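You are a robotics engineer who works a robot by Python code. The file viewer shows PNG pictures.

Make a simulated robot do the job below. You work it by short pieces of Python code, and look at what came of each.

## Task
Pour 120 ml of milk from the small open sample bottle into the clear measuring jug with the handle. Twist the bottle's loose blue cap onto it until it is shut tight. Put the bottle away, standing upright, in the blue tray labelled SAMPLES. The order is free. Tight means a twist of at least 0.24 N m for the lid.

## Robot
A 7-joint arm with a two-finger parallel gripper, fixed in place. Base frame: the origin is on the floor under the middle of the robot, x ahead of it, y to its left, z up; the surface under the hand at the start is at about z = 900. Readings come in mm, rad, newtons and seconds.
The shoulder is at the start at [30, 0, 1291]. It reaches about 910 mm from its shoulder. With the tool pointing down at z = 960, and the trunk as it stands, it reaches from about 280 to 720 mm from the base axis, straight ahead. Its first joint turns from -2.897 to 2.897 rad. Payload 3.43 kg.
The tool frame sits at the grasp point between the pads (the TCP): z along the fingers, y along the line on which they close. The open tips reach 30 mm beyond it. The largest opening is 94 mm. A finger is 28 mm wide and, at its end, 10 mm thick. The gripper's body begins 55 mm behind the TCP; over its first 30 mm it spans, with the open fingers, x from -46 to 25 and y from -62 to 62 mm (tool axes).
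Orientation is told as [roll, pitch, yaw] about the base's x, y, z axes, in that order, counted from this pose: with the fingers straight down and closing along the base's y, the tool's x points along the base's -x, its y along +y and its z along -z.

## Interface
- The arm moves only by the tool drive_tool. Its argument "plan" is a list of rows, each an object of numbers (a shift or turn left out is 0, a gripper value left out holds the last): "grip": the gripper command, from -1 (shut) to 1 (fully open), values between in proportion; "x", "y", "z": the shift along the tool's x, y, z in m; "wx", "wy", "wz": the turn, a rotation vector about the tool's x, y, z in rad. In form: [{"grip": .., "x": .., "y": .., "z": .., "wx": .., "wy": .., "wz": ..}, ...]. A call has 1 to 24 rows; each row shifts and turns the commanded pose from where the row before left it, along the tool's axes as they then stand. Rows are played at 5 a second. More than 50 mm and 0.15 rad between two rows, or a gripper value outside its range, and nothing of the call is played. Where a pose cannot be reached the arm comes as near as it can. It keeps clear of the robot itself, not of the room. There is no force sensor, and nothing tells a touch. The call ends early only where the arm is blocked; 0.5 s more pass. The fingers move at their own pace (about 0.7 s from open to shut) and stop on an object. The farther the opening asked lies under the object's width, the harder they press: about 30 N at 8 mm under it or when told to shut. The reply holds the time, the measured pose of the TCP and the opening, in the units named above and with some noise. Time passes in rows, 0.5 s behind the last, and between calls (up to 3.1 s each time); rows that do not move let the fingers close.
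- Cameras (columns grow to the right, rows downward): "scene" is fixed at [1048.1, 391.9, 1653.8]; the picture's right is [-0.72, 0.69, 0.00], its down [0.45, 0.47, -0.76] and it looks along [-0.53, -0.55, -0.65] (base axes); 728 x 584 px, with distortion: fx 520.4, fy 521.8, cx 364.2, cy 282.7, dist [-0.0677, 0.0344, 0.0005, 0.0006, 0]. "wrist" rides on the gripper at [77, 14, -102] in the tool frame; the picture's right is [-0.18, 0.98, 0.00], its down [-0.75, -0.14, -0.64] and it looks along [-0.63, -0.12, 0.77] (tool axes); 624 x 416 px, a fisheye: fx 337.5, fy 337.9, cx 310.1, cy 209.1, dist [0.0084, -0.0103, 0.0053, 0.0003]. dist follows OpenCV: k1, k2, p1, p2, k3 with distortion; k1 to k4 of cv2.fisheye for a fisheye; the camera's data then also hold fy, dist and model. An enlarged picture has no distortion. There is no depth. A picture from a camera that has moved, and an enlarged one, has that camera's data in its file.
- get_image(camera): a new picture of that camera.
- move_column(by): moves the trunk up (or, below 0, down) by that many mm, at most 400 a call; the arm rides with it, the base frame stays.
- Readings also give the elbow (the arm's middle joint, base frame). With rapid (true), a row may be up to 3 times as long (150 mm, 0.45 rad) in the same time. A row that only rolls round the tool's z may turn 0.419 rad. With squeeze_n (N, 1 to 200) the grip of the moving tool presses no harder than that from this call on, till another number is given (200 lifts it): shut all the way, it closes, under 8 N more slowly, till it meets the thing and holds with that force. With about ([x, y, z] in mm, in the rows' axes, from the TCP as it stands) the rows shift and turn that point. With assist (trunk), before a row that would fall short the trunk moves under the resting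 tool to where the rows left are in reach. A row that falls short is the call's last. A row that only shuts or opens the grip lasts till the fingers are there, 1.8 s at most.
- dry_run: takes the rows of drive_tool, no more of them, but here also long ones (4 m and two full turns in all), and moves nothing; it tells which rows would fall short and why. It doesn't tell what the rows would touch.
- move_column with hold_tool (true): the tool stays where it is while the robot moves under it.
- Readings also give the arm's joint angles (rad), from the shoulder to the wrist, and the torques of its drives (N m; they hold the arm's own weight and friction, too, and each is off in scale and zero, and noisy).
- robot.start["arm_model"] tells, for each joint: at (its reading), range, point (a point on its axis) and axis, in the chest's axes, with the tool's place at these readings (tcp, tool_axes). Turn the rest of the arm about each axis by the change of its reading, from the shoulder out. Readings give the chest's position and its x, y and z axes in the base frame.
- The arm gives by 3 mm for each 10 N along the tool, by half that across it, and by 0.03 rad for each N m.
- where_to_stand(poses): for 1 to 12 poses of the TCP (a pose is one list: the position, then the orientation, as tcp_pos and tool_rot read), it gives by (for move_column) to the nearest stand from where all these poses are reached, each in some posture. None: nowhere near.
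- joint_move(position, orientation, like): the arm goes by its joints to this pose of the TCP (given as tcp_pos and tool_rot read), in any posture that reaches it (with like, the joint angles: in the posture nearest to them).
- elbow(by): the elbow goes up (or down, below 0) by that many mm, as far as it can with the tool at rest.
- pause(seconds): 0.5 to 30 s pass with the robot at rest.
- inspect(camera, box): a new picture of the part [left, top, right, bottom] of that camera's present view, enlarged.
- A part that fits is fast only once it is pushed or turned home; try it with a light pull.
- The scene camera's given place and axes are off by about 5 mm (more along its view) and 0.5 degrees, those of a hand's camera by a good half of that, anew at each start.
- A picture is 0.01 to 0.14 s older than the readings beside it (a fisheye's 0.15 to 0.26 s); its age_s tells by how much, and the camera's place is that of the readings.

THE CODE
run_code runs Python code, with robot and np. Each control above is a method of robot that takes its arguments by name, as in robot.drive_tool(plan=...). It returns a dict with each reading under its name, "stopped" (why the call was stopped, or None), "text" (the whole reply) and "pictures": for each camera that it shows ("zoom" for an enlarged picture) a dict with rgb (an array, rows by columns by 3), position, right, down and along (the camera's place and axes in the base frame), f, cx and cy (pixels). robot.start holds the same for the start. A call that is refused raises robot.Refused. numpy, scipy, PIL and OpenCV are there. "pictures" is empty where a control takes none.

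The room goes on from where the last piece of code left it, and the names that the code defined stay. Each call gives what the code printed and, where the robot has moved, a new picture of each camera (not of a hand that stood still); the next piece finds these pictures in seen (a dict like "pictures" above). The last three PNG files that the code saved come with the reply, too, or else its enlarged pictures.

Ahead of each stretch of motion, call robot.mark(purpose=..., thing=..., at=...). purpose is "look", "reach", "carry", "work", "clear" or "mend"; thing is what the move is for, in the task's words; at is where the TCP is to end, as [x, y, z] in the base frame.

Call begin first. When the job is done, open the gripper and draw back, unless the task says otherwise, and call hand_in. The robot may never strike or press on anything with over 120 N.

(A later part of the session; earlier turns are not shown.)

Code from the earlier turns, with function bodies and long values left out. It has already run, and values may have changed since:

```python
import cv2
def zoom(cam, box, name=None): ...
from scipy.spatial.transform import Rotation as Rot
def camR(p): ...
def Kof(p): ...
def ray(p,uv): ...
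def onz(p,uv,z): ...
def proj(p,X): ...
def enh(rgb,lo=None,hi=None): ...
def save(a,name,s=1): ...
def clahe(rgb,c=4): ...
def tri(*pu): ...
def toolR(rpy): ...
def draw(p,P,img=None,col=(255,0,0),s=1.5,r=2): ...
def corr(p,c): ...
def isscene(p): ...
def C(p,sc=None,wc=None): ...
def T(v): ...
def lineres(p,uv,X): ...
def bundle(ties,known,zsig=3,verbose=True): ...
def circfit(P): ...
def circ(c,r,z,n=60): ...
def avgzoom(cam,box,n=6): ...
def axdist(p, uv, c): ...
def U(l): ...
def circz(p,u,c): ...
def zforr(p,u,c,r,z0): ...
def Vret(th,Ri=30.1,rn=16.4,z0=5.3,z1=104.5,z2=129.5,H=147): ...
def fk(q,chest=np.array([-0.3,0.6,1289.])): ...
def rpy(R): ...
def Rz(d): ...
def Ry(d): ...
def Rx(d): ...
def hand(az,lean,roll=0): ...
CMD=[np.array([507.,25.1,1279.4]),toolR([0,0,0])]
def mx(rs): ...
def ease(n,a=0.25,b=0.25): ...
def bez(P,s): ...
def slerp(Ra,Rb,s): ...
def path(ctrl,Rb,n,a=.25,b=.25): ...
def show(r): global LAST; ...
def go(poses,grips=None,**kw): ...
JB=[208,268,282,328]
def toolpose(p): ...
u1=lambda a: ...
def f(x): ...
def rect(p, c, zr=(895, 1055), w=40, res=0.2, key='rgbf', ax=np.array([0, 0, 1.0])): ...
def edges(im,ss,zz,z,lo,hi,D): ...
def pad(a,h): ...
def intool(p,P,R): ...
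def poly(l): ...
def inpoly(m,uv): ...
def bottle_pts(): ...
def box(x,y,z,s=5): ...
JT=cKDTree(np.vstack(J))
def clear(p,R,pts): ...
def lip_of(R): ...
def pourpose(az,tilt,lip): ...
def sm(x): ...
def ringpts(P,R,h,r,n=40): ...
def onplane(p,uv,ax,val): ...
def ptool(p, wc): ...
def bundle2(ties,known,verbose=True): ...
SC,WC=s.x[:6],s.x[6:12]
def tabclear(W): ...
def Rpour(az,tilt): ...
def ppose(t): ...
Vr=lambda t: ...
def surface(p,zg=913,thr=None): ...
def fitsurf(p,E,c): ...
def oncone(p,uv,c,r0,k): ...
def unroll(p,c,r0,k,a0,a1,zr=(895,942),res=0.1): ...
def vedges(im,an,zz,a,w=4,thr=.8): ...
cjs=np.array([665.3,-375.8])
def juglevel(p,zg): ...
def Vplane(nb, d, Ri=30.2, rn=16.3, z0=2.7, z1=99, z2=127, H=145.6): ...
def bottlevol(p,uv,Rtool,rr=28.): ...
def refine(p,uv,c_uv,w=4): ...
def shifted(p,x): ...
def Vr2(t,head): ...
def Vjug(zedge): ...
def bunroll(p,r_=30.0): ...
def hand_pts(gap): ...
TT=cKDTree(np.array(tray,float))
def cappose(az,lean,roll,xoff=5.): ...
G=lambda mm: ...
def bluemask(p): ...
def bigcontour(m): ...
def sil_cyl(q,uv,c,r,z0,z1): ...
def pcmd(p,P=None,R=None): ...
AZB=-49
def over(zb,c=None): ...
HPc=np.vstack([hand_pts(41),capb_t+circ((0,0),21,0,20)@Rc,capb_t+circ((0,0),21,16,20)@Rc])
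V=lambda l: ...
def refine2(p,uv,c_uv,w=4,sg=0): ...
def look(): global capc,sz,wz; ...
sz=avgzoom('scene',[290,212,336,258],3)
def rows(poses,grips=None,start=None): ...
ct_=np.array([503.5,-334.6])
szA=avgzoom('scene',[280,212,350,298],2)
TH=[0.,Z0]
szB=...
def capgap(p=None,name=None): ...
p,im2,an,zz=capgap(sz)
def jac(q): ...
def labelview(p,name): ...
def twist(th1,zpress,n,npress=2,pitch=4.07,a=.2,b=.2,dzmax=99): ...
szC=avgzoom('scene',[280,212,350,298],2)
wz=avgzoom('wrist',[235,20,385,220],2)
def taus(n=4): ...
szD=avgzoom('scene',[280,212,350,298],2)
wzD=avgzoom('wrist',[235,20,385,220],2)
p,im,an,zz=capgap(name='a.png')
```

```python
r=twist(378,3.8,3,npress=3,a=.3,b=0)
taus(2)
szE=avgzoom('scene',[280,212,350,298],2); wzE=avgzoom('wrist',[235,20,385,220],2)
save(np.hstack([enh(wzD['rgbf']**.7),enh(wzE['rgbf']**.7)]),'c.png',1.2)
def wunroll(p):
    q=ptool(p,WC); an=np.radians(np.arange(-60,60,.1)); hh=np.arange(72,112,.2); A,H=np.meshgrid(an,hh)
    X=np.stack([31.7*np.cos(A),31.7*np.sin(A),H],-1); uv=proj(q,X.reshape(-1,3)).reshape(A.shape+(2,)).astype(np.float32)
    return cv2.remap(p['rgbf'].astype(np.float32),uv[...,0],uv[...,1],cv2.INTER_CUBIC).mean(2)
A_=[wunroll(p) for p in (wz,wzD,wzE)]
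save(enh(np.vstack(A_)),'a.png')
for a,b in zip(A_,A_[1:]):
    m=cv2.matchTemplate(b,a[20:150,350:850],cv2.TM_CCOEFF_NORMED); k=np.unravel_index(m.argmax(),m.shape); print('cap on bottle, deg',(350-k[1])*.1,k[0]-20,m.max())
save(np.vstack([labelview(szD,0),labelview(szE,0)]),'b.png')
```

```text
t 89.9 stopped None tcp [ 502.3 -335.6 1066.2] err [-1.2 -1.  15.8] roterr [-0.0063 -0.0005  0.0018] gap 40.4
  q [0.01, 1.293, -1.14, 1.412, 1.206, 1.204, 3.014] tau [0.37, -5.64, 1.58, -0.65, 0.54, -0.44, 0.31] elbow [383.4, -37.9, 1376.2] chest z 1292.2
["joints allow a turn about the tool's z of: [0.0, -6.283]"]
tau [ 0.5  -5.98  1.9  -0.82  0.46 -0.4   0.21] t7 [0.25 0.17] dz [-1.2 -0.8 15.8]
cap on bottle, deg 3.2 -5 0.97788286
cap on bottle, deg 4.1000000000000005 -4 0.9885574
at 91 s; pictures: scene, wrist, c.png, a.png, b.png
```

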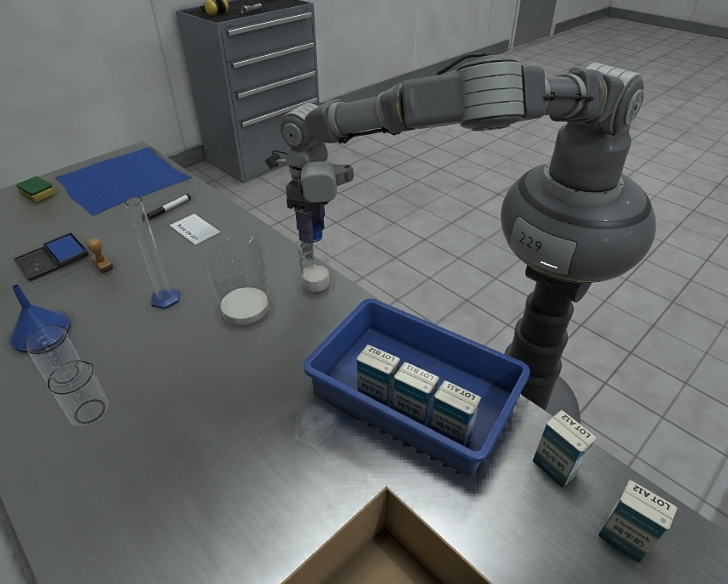

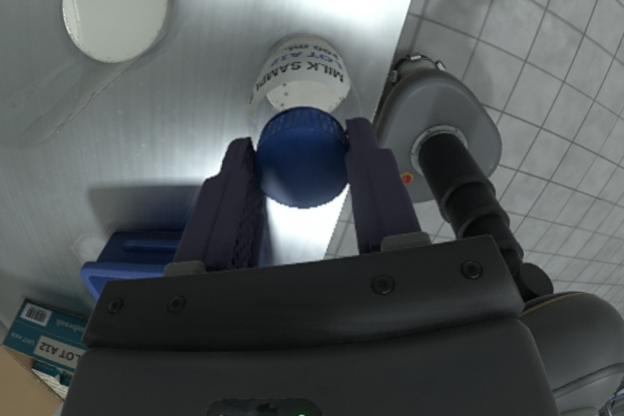

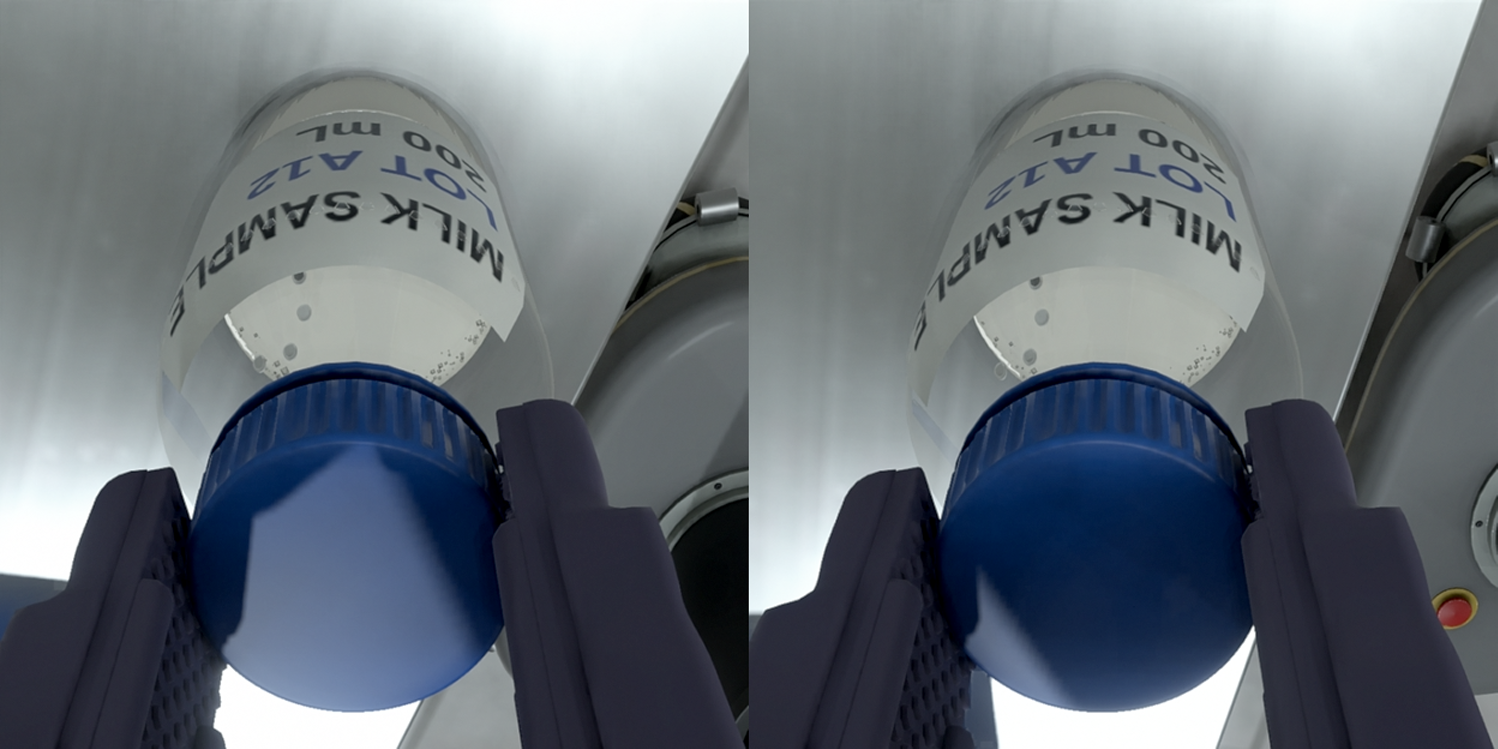

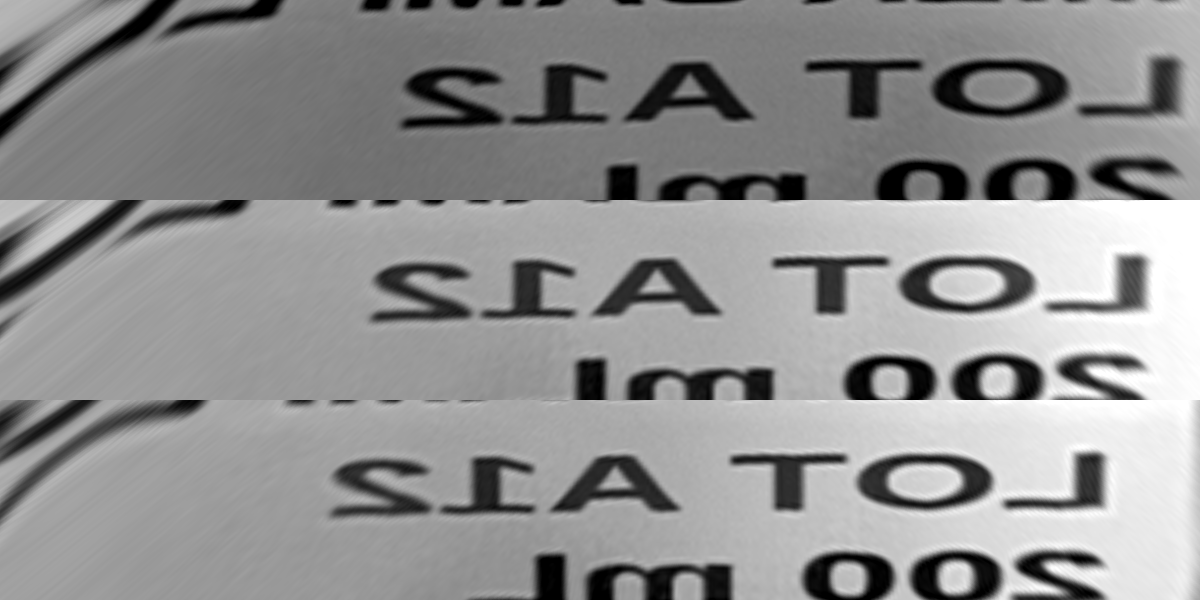

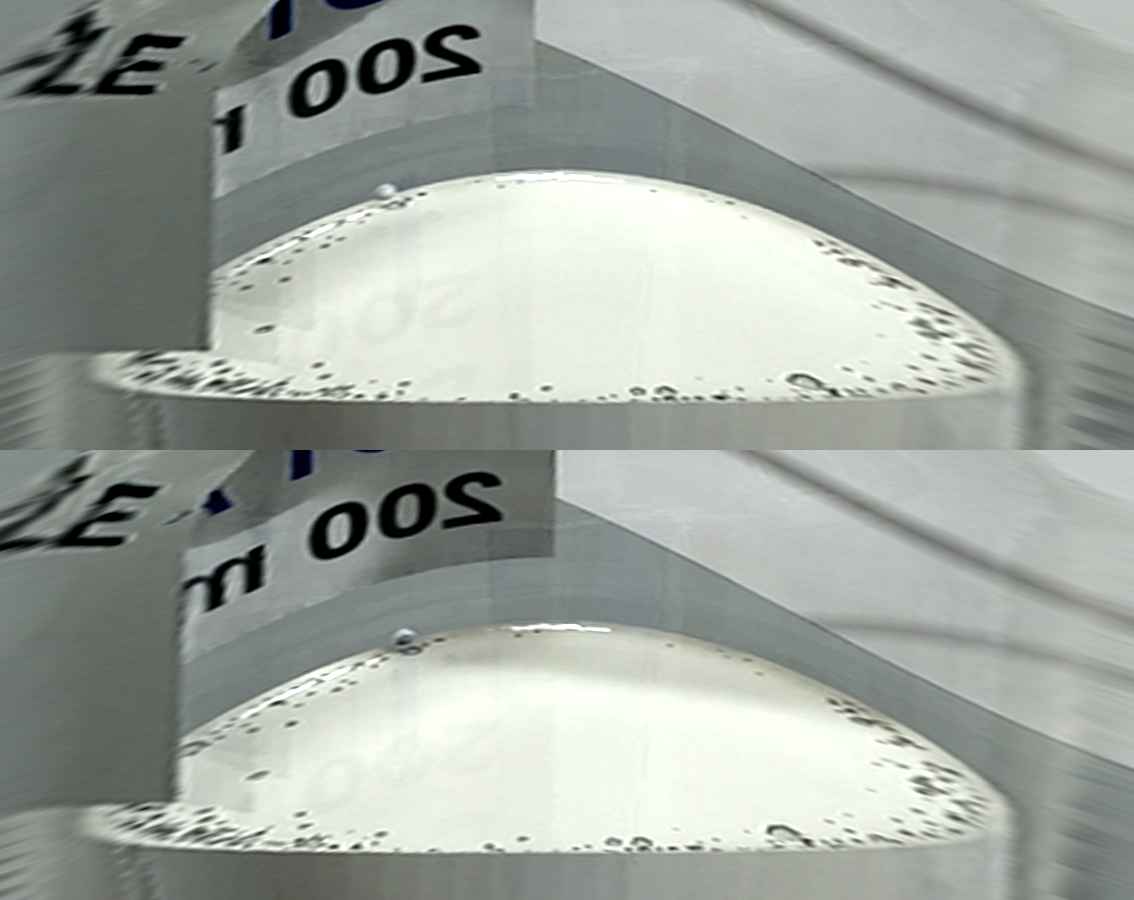

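```python
cT=np.array([560.,-75.]); ZF=1065.6; ZT=ZF+4.3
th0=TH[0]; th1=248; Rn=lambda th:hand(AZB,0,-180+th)
ps=[(np.r_[ct_,z],Rn(th0)) for z in (TH[1]+6,ZF-2)]
P0_=np.r_[ct_,ZF-2]; P3_=np.r_[cT,ZT+8]; n=22
for i,s_ in enumerate(ease(n,.2,.3)):
    t=(i+1)/n
    ps.append((bez([P0_,P0_+[0,0,130],np.r_[(ct_+cT)/2+[0,15],1205],P3_+[0,0,190],P3_+[0,0,60],P3_],s_),Rn(th0+(th1-th0)*np.interp(t,np.linspace(.15,.88,41),np.r_[0,ease(40,.25,.25)]))))
BH=np.vstack([circ((0,0),31.7,z,24) for z in np.linspace(-166,-66,11)])
cl=[(float(TT.query(p+BH)[0].min().round()),float(JT.query(p+BH)[0].min().round()),float(min(TT.query(p+HPc@R.T)[0].min(),JT.query(p+HPc@R.T)[0].min()).round())) for p,R in ps]
print(mx(rows(ps)),cl,[int(p[2]) for p,R in ps])
dr=robot.dry_run(plan=rows(ps))['text']; print(dr)
if np.min(cl)>14 and dr.startswith('every row'):
    robot.mark(purpose='carry',thing='sample bottle to the SAMPLES tray',at=np.r_[cT,ZT].round(0).tolist())
    r=go(ps); TH[:]=[th1,ZT+8]; print([l for l in r['text'].split('\n') if 'allow' in l])
    wzF=avgzoom('wrist',[235,20,385,220],2); st1=avgzoom('scene',[320,250,450,400],2)
    save(np.hstack([enh(wzE['rgbf']**.7),enh(wzF['rgbf']**.7)]),'c.png',1.2); save(enh(st1['rgbf']),'a.png',1.5)
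```

```text
(np.float64(30.8), np.float64(0.188)) [(140.0, 78.0, 70.0), (140.0, 78.0, 72.0), (140.0, 78.0, 73.0), (139.0, 77.0, 74.0), (135.0, 76.0, 79.0), (125.0, 76.0, 91.0), (106.0, 80.0, 110.0), (87.0, 88.0, 132.0), (70.0, 99.0, 151.0), (60.0, 114.0, 170.0), (59.0, 131.0, 185.0), (62.0, 150.0, 185.0), (61.0, 168.0, 183.0), (56.0, 184.0, 174.0), (47.0, 199.0, 158.0), (39.0, 210.0, 141.0), (34.0, 218.0, 122.0), (36.0, 223.0, 103.0), (37.0, 226.0, 87.0), (37.0, 227.0, 76.0), (37.0, 228.0, 66.0), (38.0, 229.0, 60.0), (38.0, 229.0, 57.0), (38.0, 229.0, 56.0)] [1056, 1063, 1068, 1080, 1099, 1122, 1146, 1165, 1181, 1192, 1200, 1203, 1203, 1197, 1188, 1174, 1156, 1136, 1118, 1102, 1091, 1083, 1079, 1077]
every row is in reach
Traceback (most recent call last):
  File "code64", line 15, in <module>
    r=go(ps); TH[:]=[th1,ZT+8]; print([l for l in r['text'].split('\n') if 'allow' in l])
  File "code12", line 43, in go
    rs=rows(poses,grips); r=robot.drive_tool(plan=rs,**kw)
                            ~~~~~~~~~~~~~~~~^^^^^^^^^^^^^^
Refused: row 10 steps farther than a row can; nothing moved
at 91 s; pictures: scene, wrist
```

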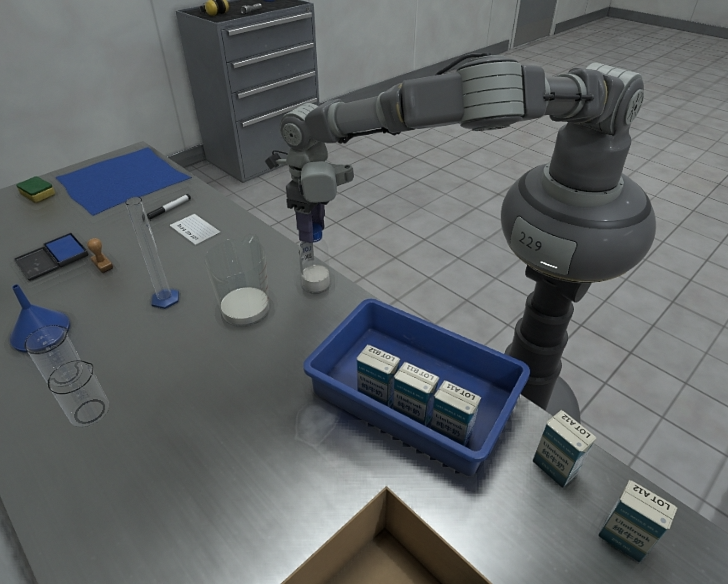

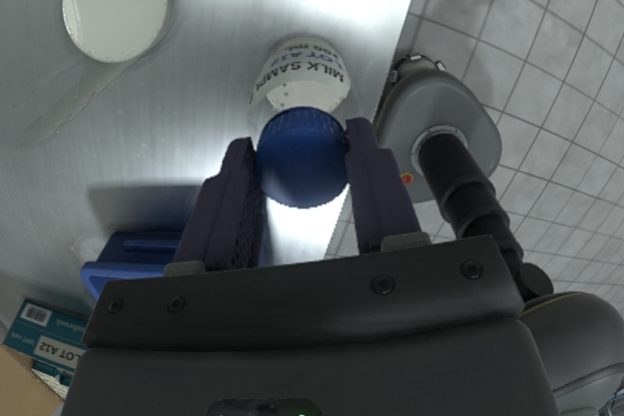

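```python
robot.mark(purpose='carry',thing='sample bottle to the SAMPLES tray',at=np.r_[cT,ZT].round(0).tolist())
r=go([(np.r_[ct_,z],Rn(th0)) for z in (TH[1]+4,TH[1]+11,ZF+3,ZF+9,ZF+12)]); TH[1]=ZF+12
wzF=avgzoom('wrist',[235,20,385,220],2); szF=avgzoom('scene',[280,212,350,298],2)
save(np.hstack([enh(wzE['rgbf']**.7),enh(wzF['rgbf']**.7)]),'c.png',1.2)
save(np.hstack([enh(szE['rgbf'])[:,130:600],enh(szF['rgbf'])[:,130:600]]),'a.png',1.5)
def relrot(a,b):
    a,b=wunroll(a),wunroll(b); m=cv2.matchTemplate(b,a[20:150,350:850],cv2.TM_CCOEFF_NORMED); k=np.unravel_index(m.argmax(),m.shape); print('cap on bottle, deg',round((350-k[1])*.1,1),k[0]-20,round(m.max(),2))
relrot(wzE,wzF)
```

```text
t 92.2 stopped None tcp [ 504.  -334.6 1077.4] err [ 0.5  0.  -0.2] roterr [-0.0033 -0.0025 -0.0012] gap 40.4
  q [-0.007, 1.288, -1.183, 1.426, 1.216, 1.243, 3.009] tau [0.68, -23.55, -9.08, -4.7, -0.1, -0.17, -0.02] elbow [386.9, -31.1, 1378.9] chest z 1290.0
cap on bottle, deg 0.1 2 0.99
at 92 s; pictures: scene, wrist, c.png, a.png
```

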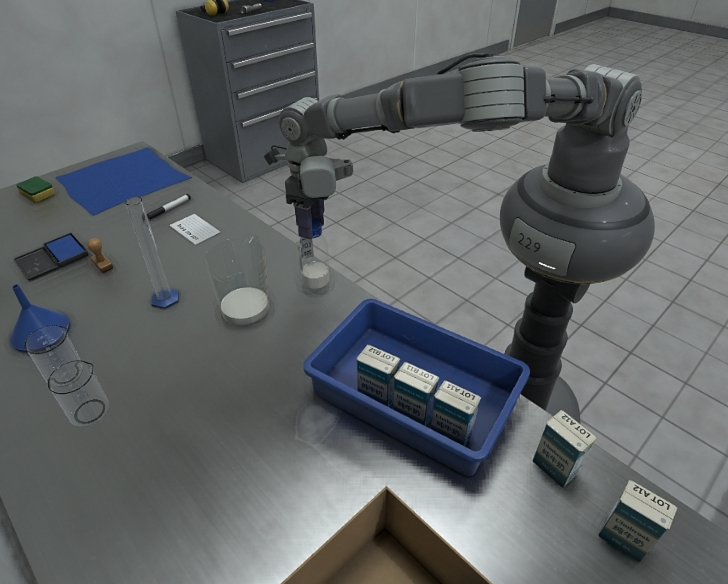

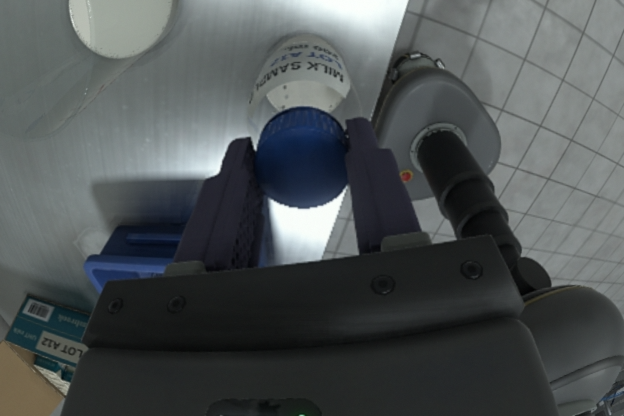

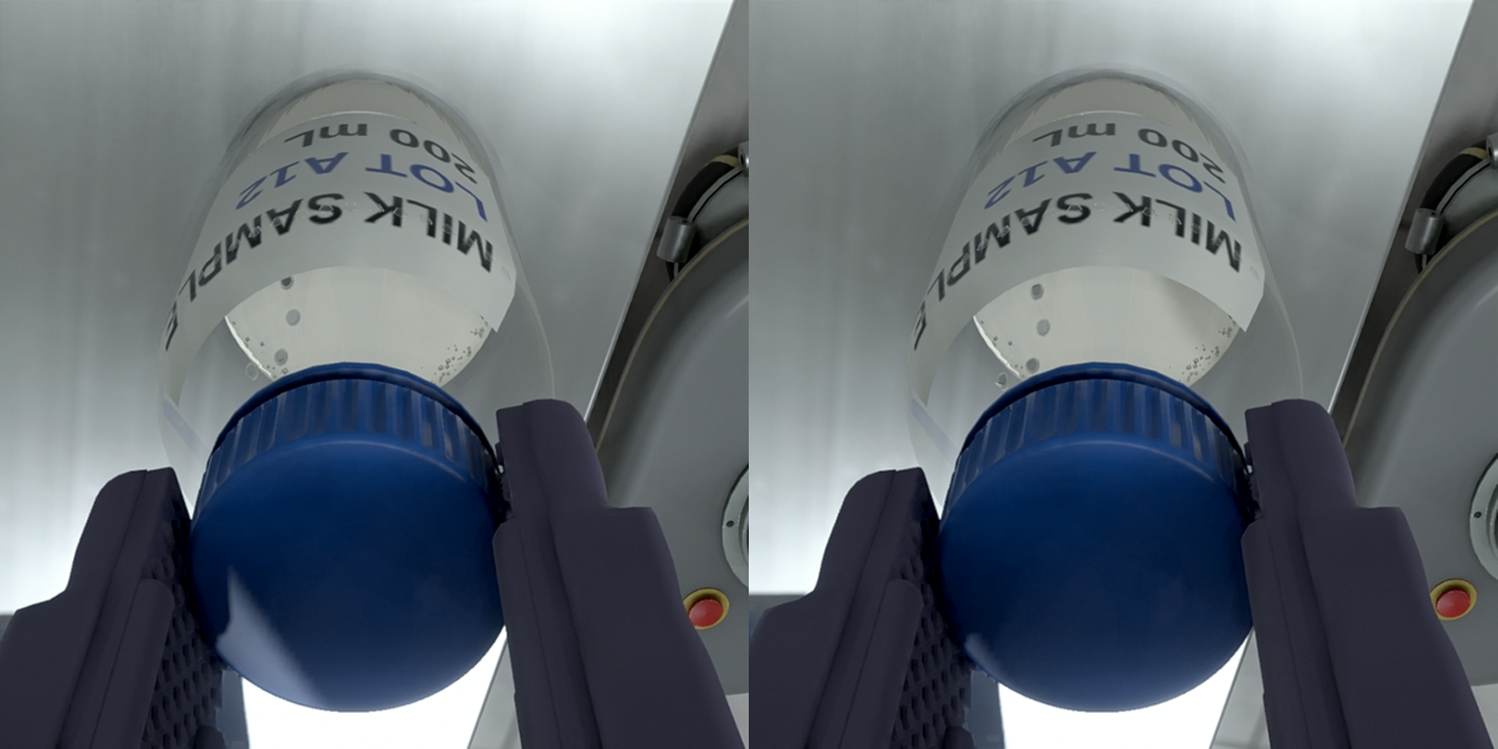

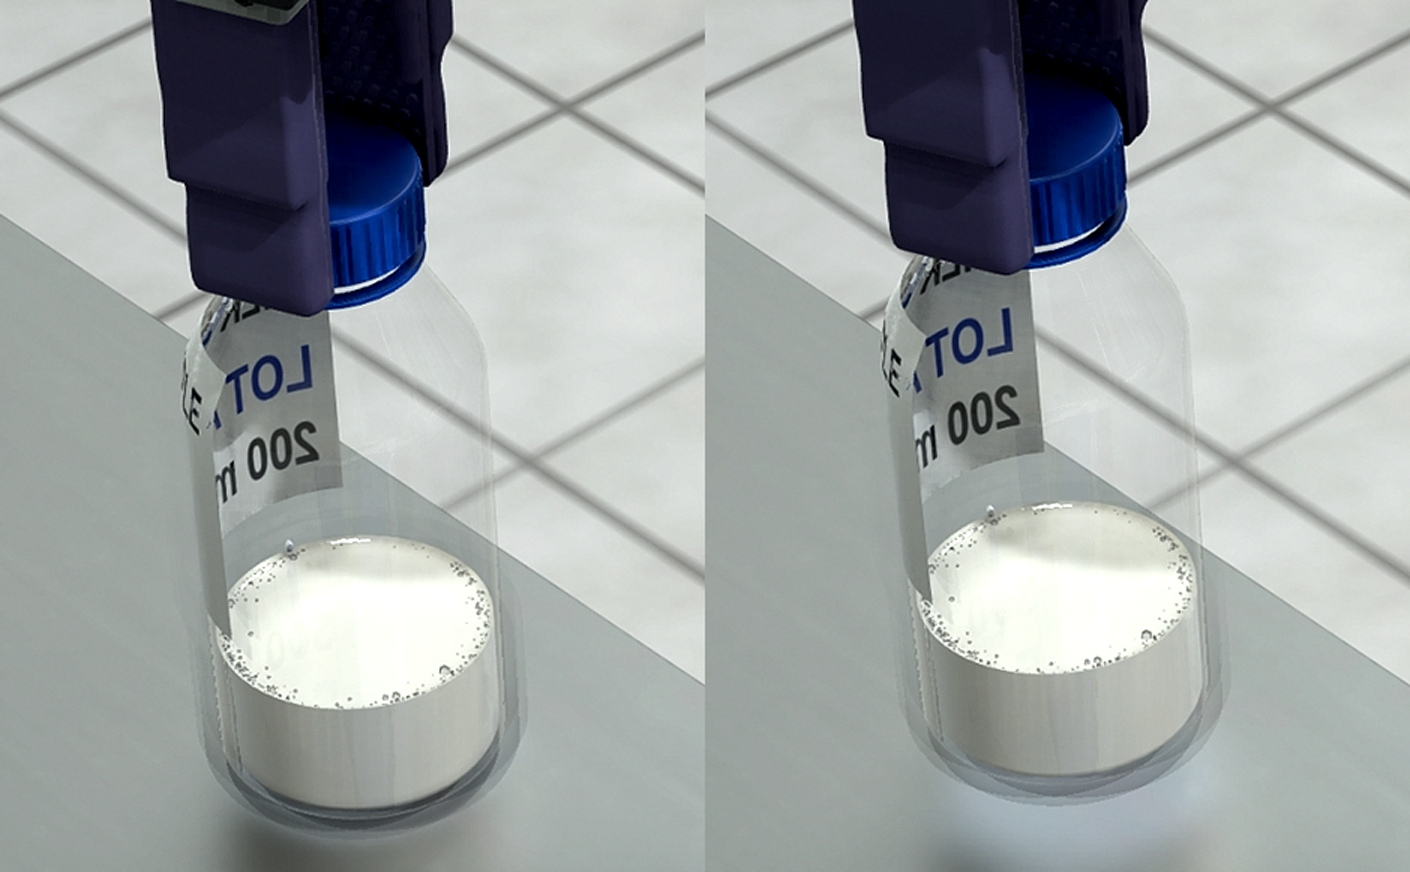

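```python
P0_=CMD[0].copy(); n=23; ps=[]
for i,(s_,w_) in enumerate(zip(ease(n,.2,.3),ease(n,.15,.25))):
    ps.append((bez([P0_,P0_+[0,0,95],np.r_[(ct_+cT)/2+[0,15],1190],P3_+[0,0,165],P3_+[0,0,55],P3_],s_),Rn(th0+(th1-th0)*w_)))
cl=[(float(TT.query(p+BH)[0].min().round()),float(JT.query(p+BH)[0].min().round()),float(min(TT.query(p+HPc@R.T)[0].min(),JT.query(p+HPc@R.T)[0].min()).round())) for p,R in ps]
print(mx(rows(ps)),np.min(cl,0),[int(p[2]) for p,R in ps])
dr=robot.dry_run(plan=rows(ps))['text']; print(dr)
if np.min(cl)>18 and dr.startswith('every row'):
    robot.mark(purpose='carry',thing='sample bottle to the SAMPLES tray',at=np.r_[cT,ZT].round(0).tolist())
    r=go(ps); TH[:]=[th1,ZT+8]; print([l for l in r['text'].split('\n') if 'allow' in l])
    wzG=avgzoom('wrist',[235,20,385,220],2); st1=avgzoom('scene',[320,250,450,400],2)
    save(np.hstack([enh(wzF['rgbf']**.7),enh(wzG['rgbf']**.7)]),'c.png',1.2); save(enh(st1['rgbf']),'a.png',1.5); relrot(wzF,wzG)
```

```text
(np.float64(28.5), np.float64(0.123)) [30. 75. 56.] [1080, 1089, 1102, 1118, 1136, 1151, 1164, 1174, 1182, 1186, 1187, 1185, 1179, 1170, 1157, 1142, 1125, 1110, 1098, 1088, 1082, 1079, 1077]
every row is in reach
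t 97.5 stopped None tcp [ 560.8  -76.3 1077.5] err [ 0.8 -1.3 -0.4] roterr [-0.0009  0.0027 -0.001 ] gap 40.4
  q [-0.428, 1.03, -0.881, 1.623, 0.934, 0.962, 1.253] tau [0.28, -22.0, -6.95, -6.34, -0.06, -0.34, -0.03] elbow [337.3, 108.3, 1457.9] chest z 1289.8
["joints allow a turn about the tool's z of: [1.92, -5.585]"]
cap on bottle, deg 0.0 1 0.74
at 97 s; pictures: scene, wrist, c.png, a.png
```

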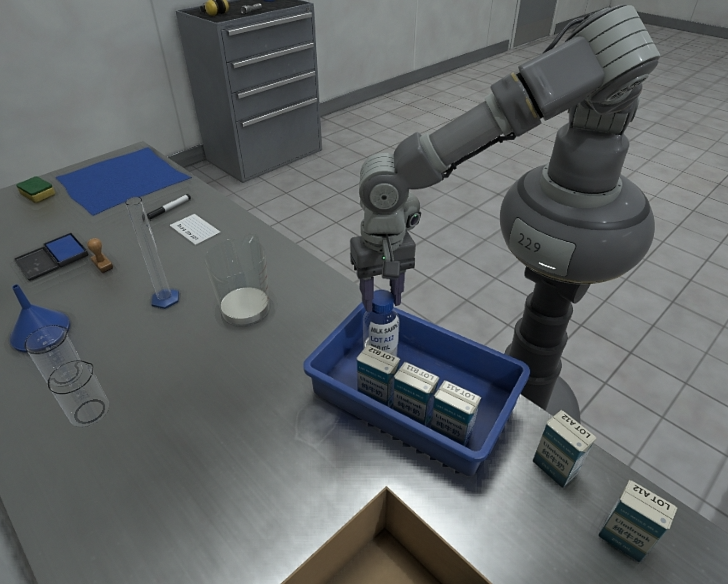

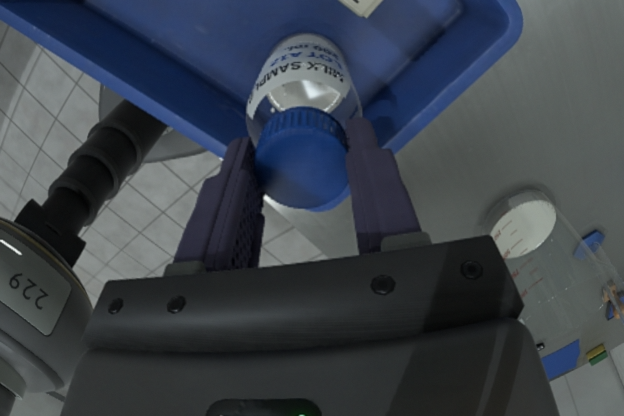

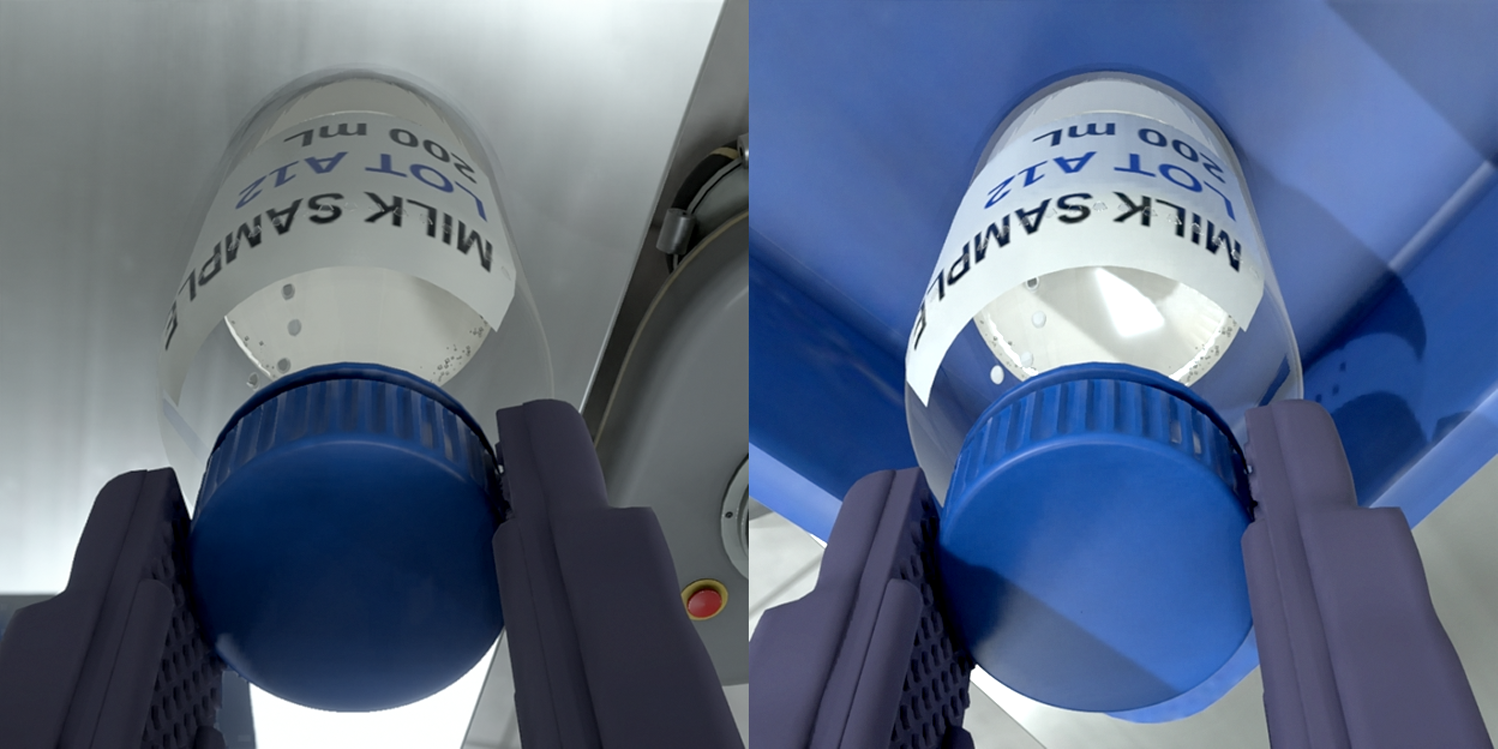

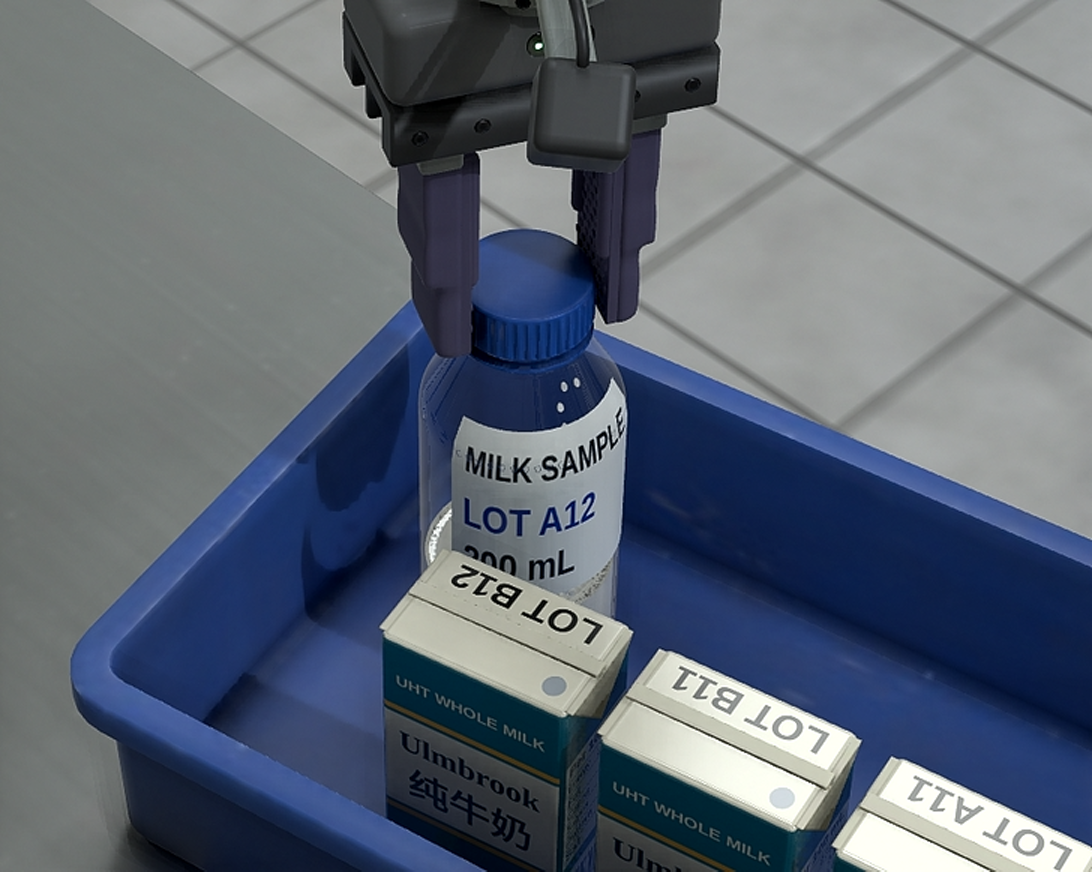

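```python
ct_=cT.copy()
robot.mark(purpose='carry',thing='sample bottle to the SAMPLES tray',at=np.r_[cT,ZT].round(0).tolist())
ps=[(np.r_[cT,z],Rn(th1)) for z in (ZT+5.5,ZT+2.5,ZT+.5,ZT-1.5)]
r=go(ps); TH[:]=[th1,ZT-1.5]
r=twist(th1+15,5.5,3,npress=2,a=.3,b=0)
wzH=avgzoom('wrist',[235,20,385,220],2); relrot(wzG,wzH)
save(np.hstack([enh(wzG['rgbf']**.7),enh(wzH['rgbf']**.7)]),'c.png',1.2)
```

```text
t 98.5 stopped None tcp [ 560.3  -75.9 1069.9] err [ 0.3 -0.9  1.5] roterr [-0.0036 -0.0004  0.    ] gap 40.4
  q [-0.426, 1.038, -0.873, 1.623, 0.942, 0.949, 1.25] tau [0.98, -18.71, -5.49, -5.75, -0.08, -0.18, 0.05] elbow [337.9, 107.0, 1454.4] chest z 1289.9
t 100.0 stopped None tcp [ 560.5  -75.6 1069.7] err [ 0.5 -0.6  7. ] roterr [-0.0005 -0.0036  0.0128] gap 40.4
  q [-0.452, 1.073, -0.925, 1.621, 1.004, 0.983, 1.466] tau [0.62, -12.09, -2.8, -2.41, -0.04, -0.33, 0.2] elbow [340.4, 115.2, 1445.3] chest z 1289.1
["joints allow a turn about the tool's z of: [1.571, -5.934]"]
cap on bottle, deg 0.2 1 0.99
at 100 s; pictures: scene, wrist, c.png
```

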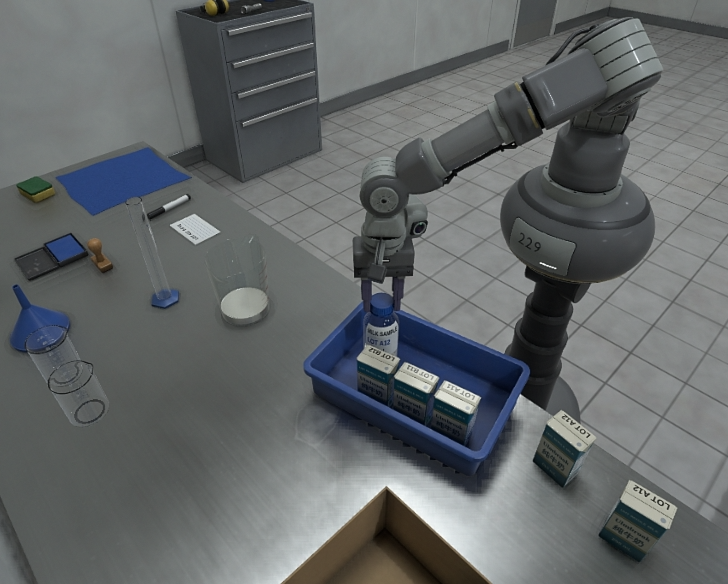

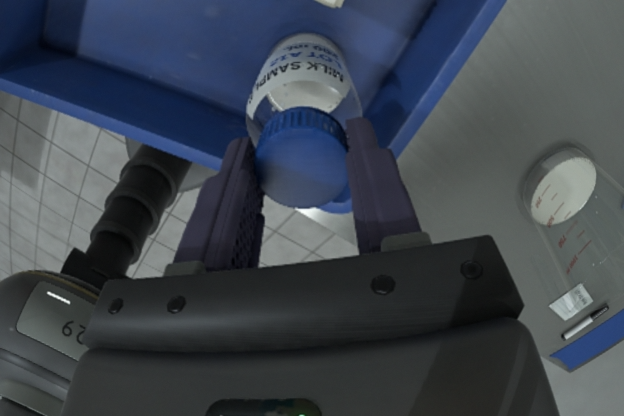

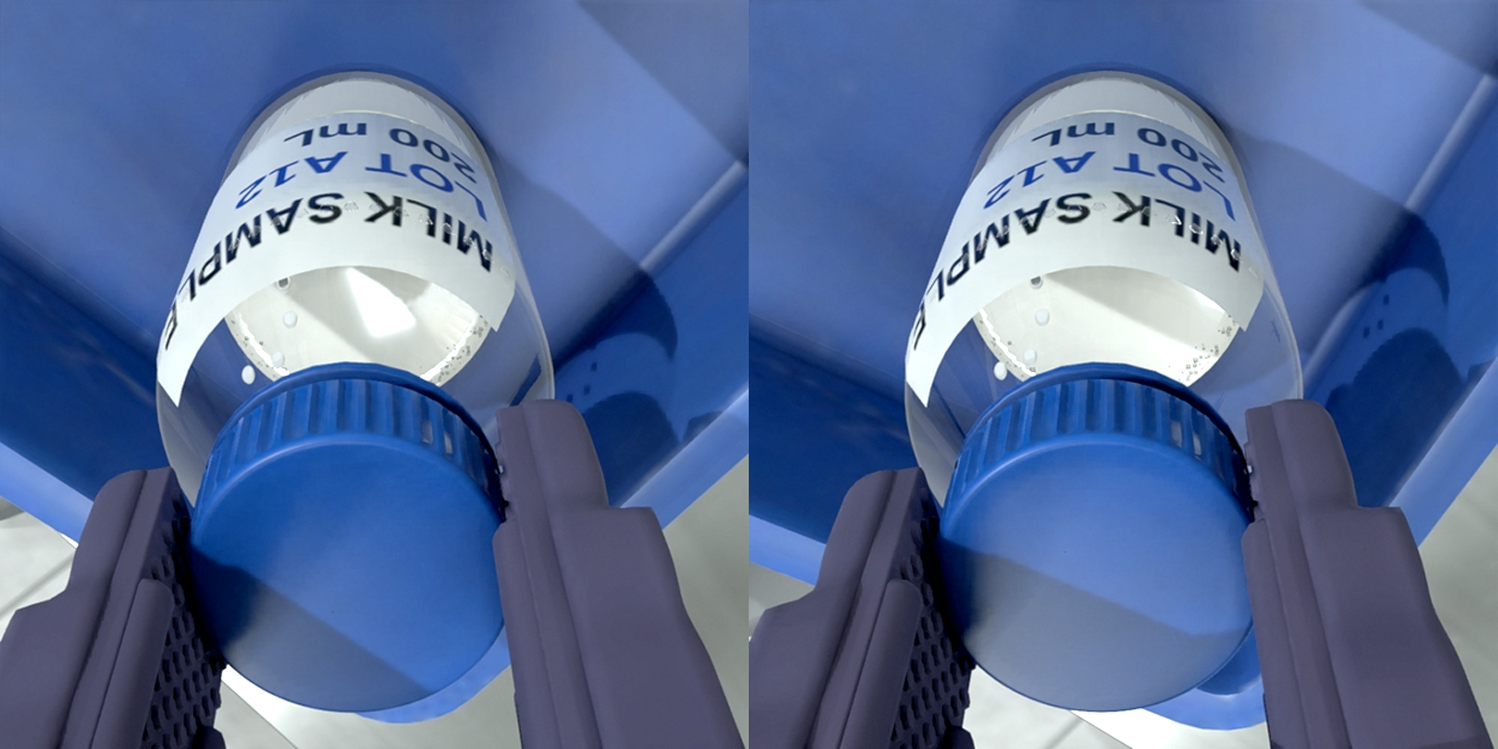

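```python
r=twist(th1+33,10.5,4,npress=4,a=.3,b=0,dzmax=0.1)
wzI=avgzoom('wrist',[235,20,385,220],2); relrot(wzH,wzI)
save(np.hstack([enh(wzH['rgbf']**.7),enh(wzI['rgbf']**.7)]),'c.png',1.2)
```

```text
t 102.2 stopped None tcp [ 562.2  -76.6 1070.7] err [ 2.2 -1.6 18.6] roterr [-0.003  -0.0087  0.014 ] gap 40.4
  q [-0.466, 1.098, -0.96, 1.618, 1.042, 1.007, 1.758] tau [0.84, -1.48, 3.04, 1.43, 0.22, -0.23, 0.39] elbow [340.8, 123.0, 1437.6] chest z 1289.9
["joints allow a turn about the tool's z of: [1.222, -6.283]"]
cap on bottle, deg 3.6 -1 0.98
at 102 s; pictures: scene, wrist, c.png
```

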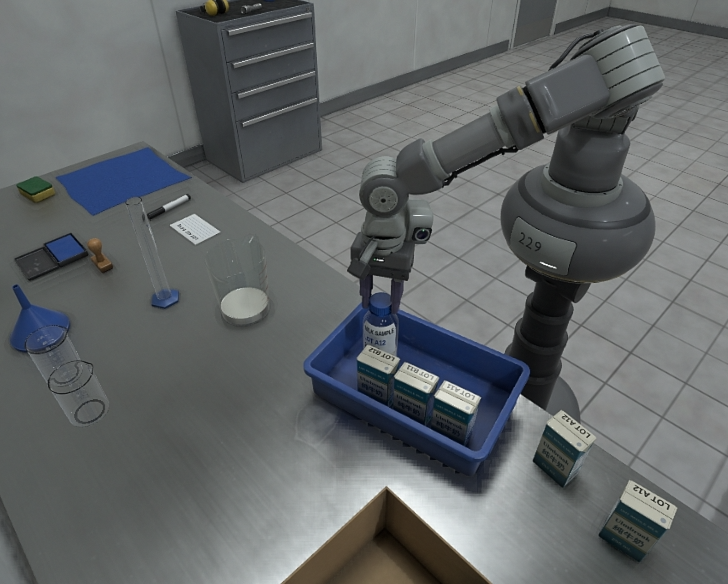

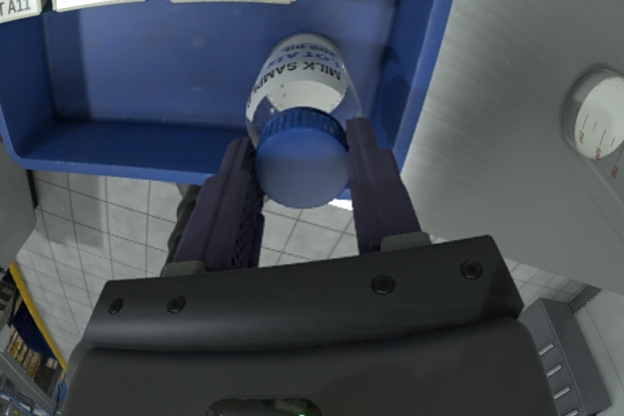

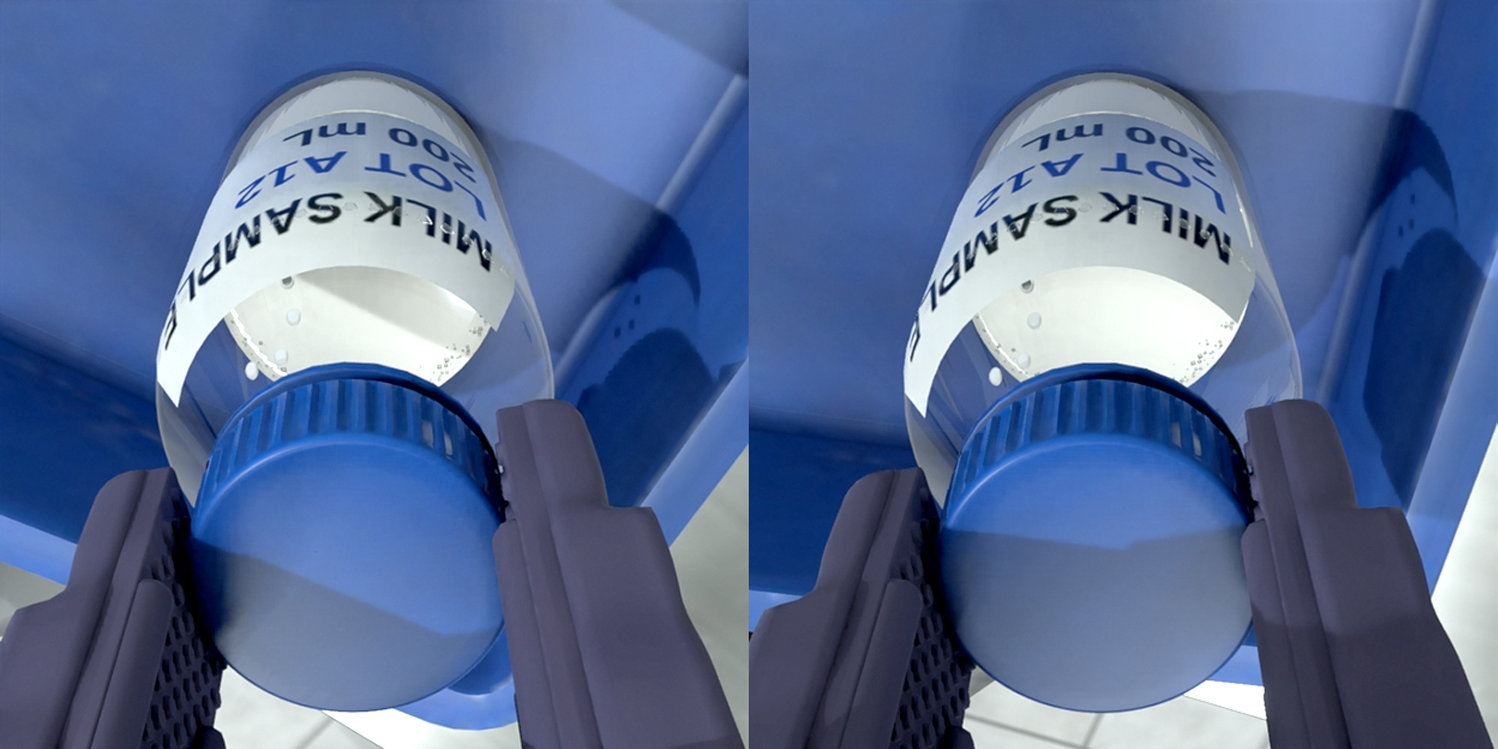

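```python
Rf=CMD[1].copy(); zc_=CMD[0][2]
Pend=np.array([520.,-65,1230])
robot.mark(purpose='clear',thing='sample bottle',at=Pend.tolist())
ps=[(np.r_[cT,z],Rf) for z in (zc_+5,zc_+12,ZT-.5,ZT-.5,ZT-.5)]; gr=[None]*4+[1]
Pq=np.r_[cT,ZT-.5]
for s_ in ease(8,.35,.35): ps.append((bez([Pq,Pq+[0,0,110],Pend],s_),Rf)); gr.append(None)
print(mx(rows(ps)))
r=go(ps,gr)
f1=avgzoom('scene',[290,270,550,490],2); save(enh(f1['rgbf']),'a.png',1.5)
f2=avgzoom('scene',[150,190,360,360],2); save(enh(f2['rgbf']),'b.png',1.5)
f3=avgzoom('scene',[355,280,410,335],2); save(enh(f3['rgbf']),'c.png',1.2)
jug5=avgzoom('scene',JB,2); E=juglevel(jug5,922); res5=fitsurf(jug5,E,cjs); print(res5,Vjug(res5[0][0]))
```

```text
(np.float64(33.7), np.float64(0.0))
t 105.8 stopped None tcp [ 521.3  -65.3 1229.8] err [ 1.3 -0.3 -0.2] roterr [-0.0009 -0.0005 -0.003 ] gap 93.7
  q [-0.653, 0.819, -1.208, 1.709, 0.817, 1.213, 1.852] tau [0.35, -17.49, -7.13, -7.48, -0.22, -0.15, 0.06] elbow [271.9, 143.5, 1527.7] chest z 1290.6
(array([9.2239e+02, 4.9000e+01, 4.6000e-01]), np.float64(0.12)) 121.80881300645466
at 106 s; pictures: scene, wrist, a.png, b.png, c.png
```

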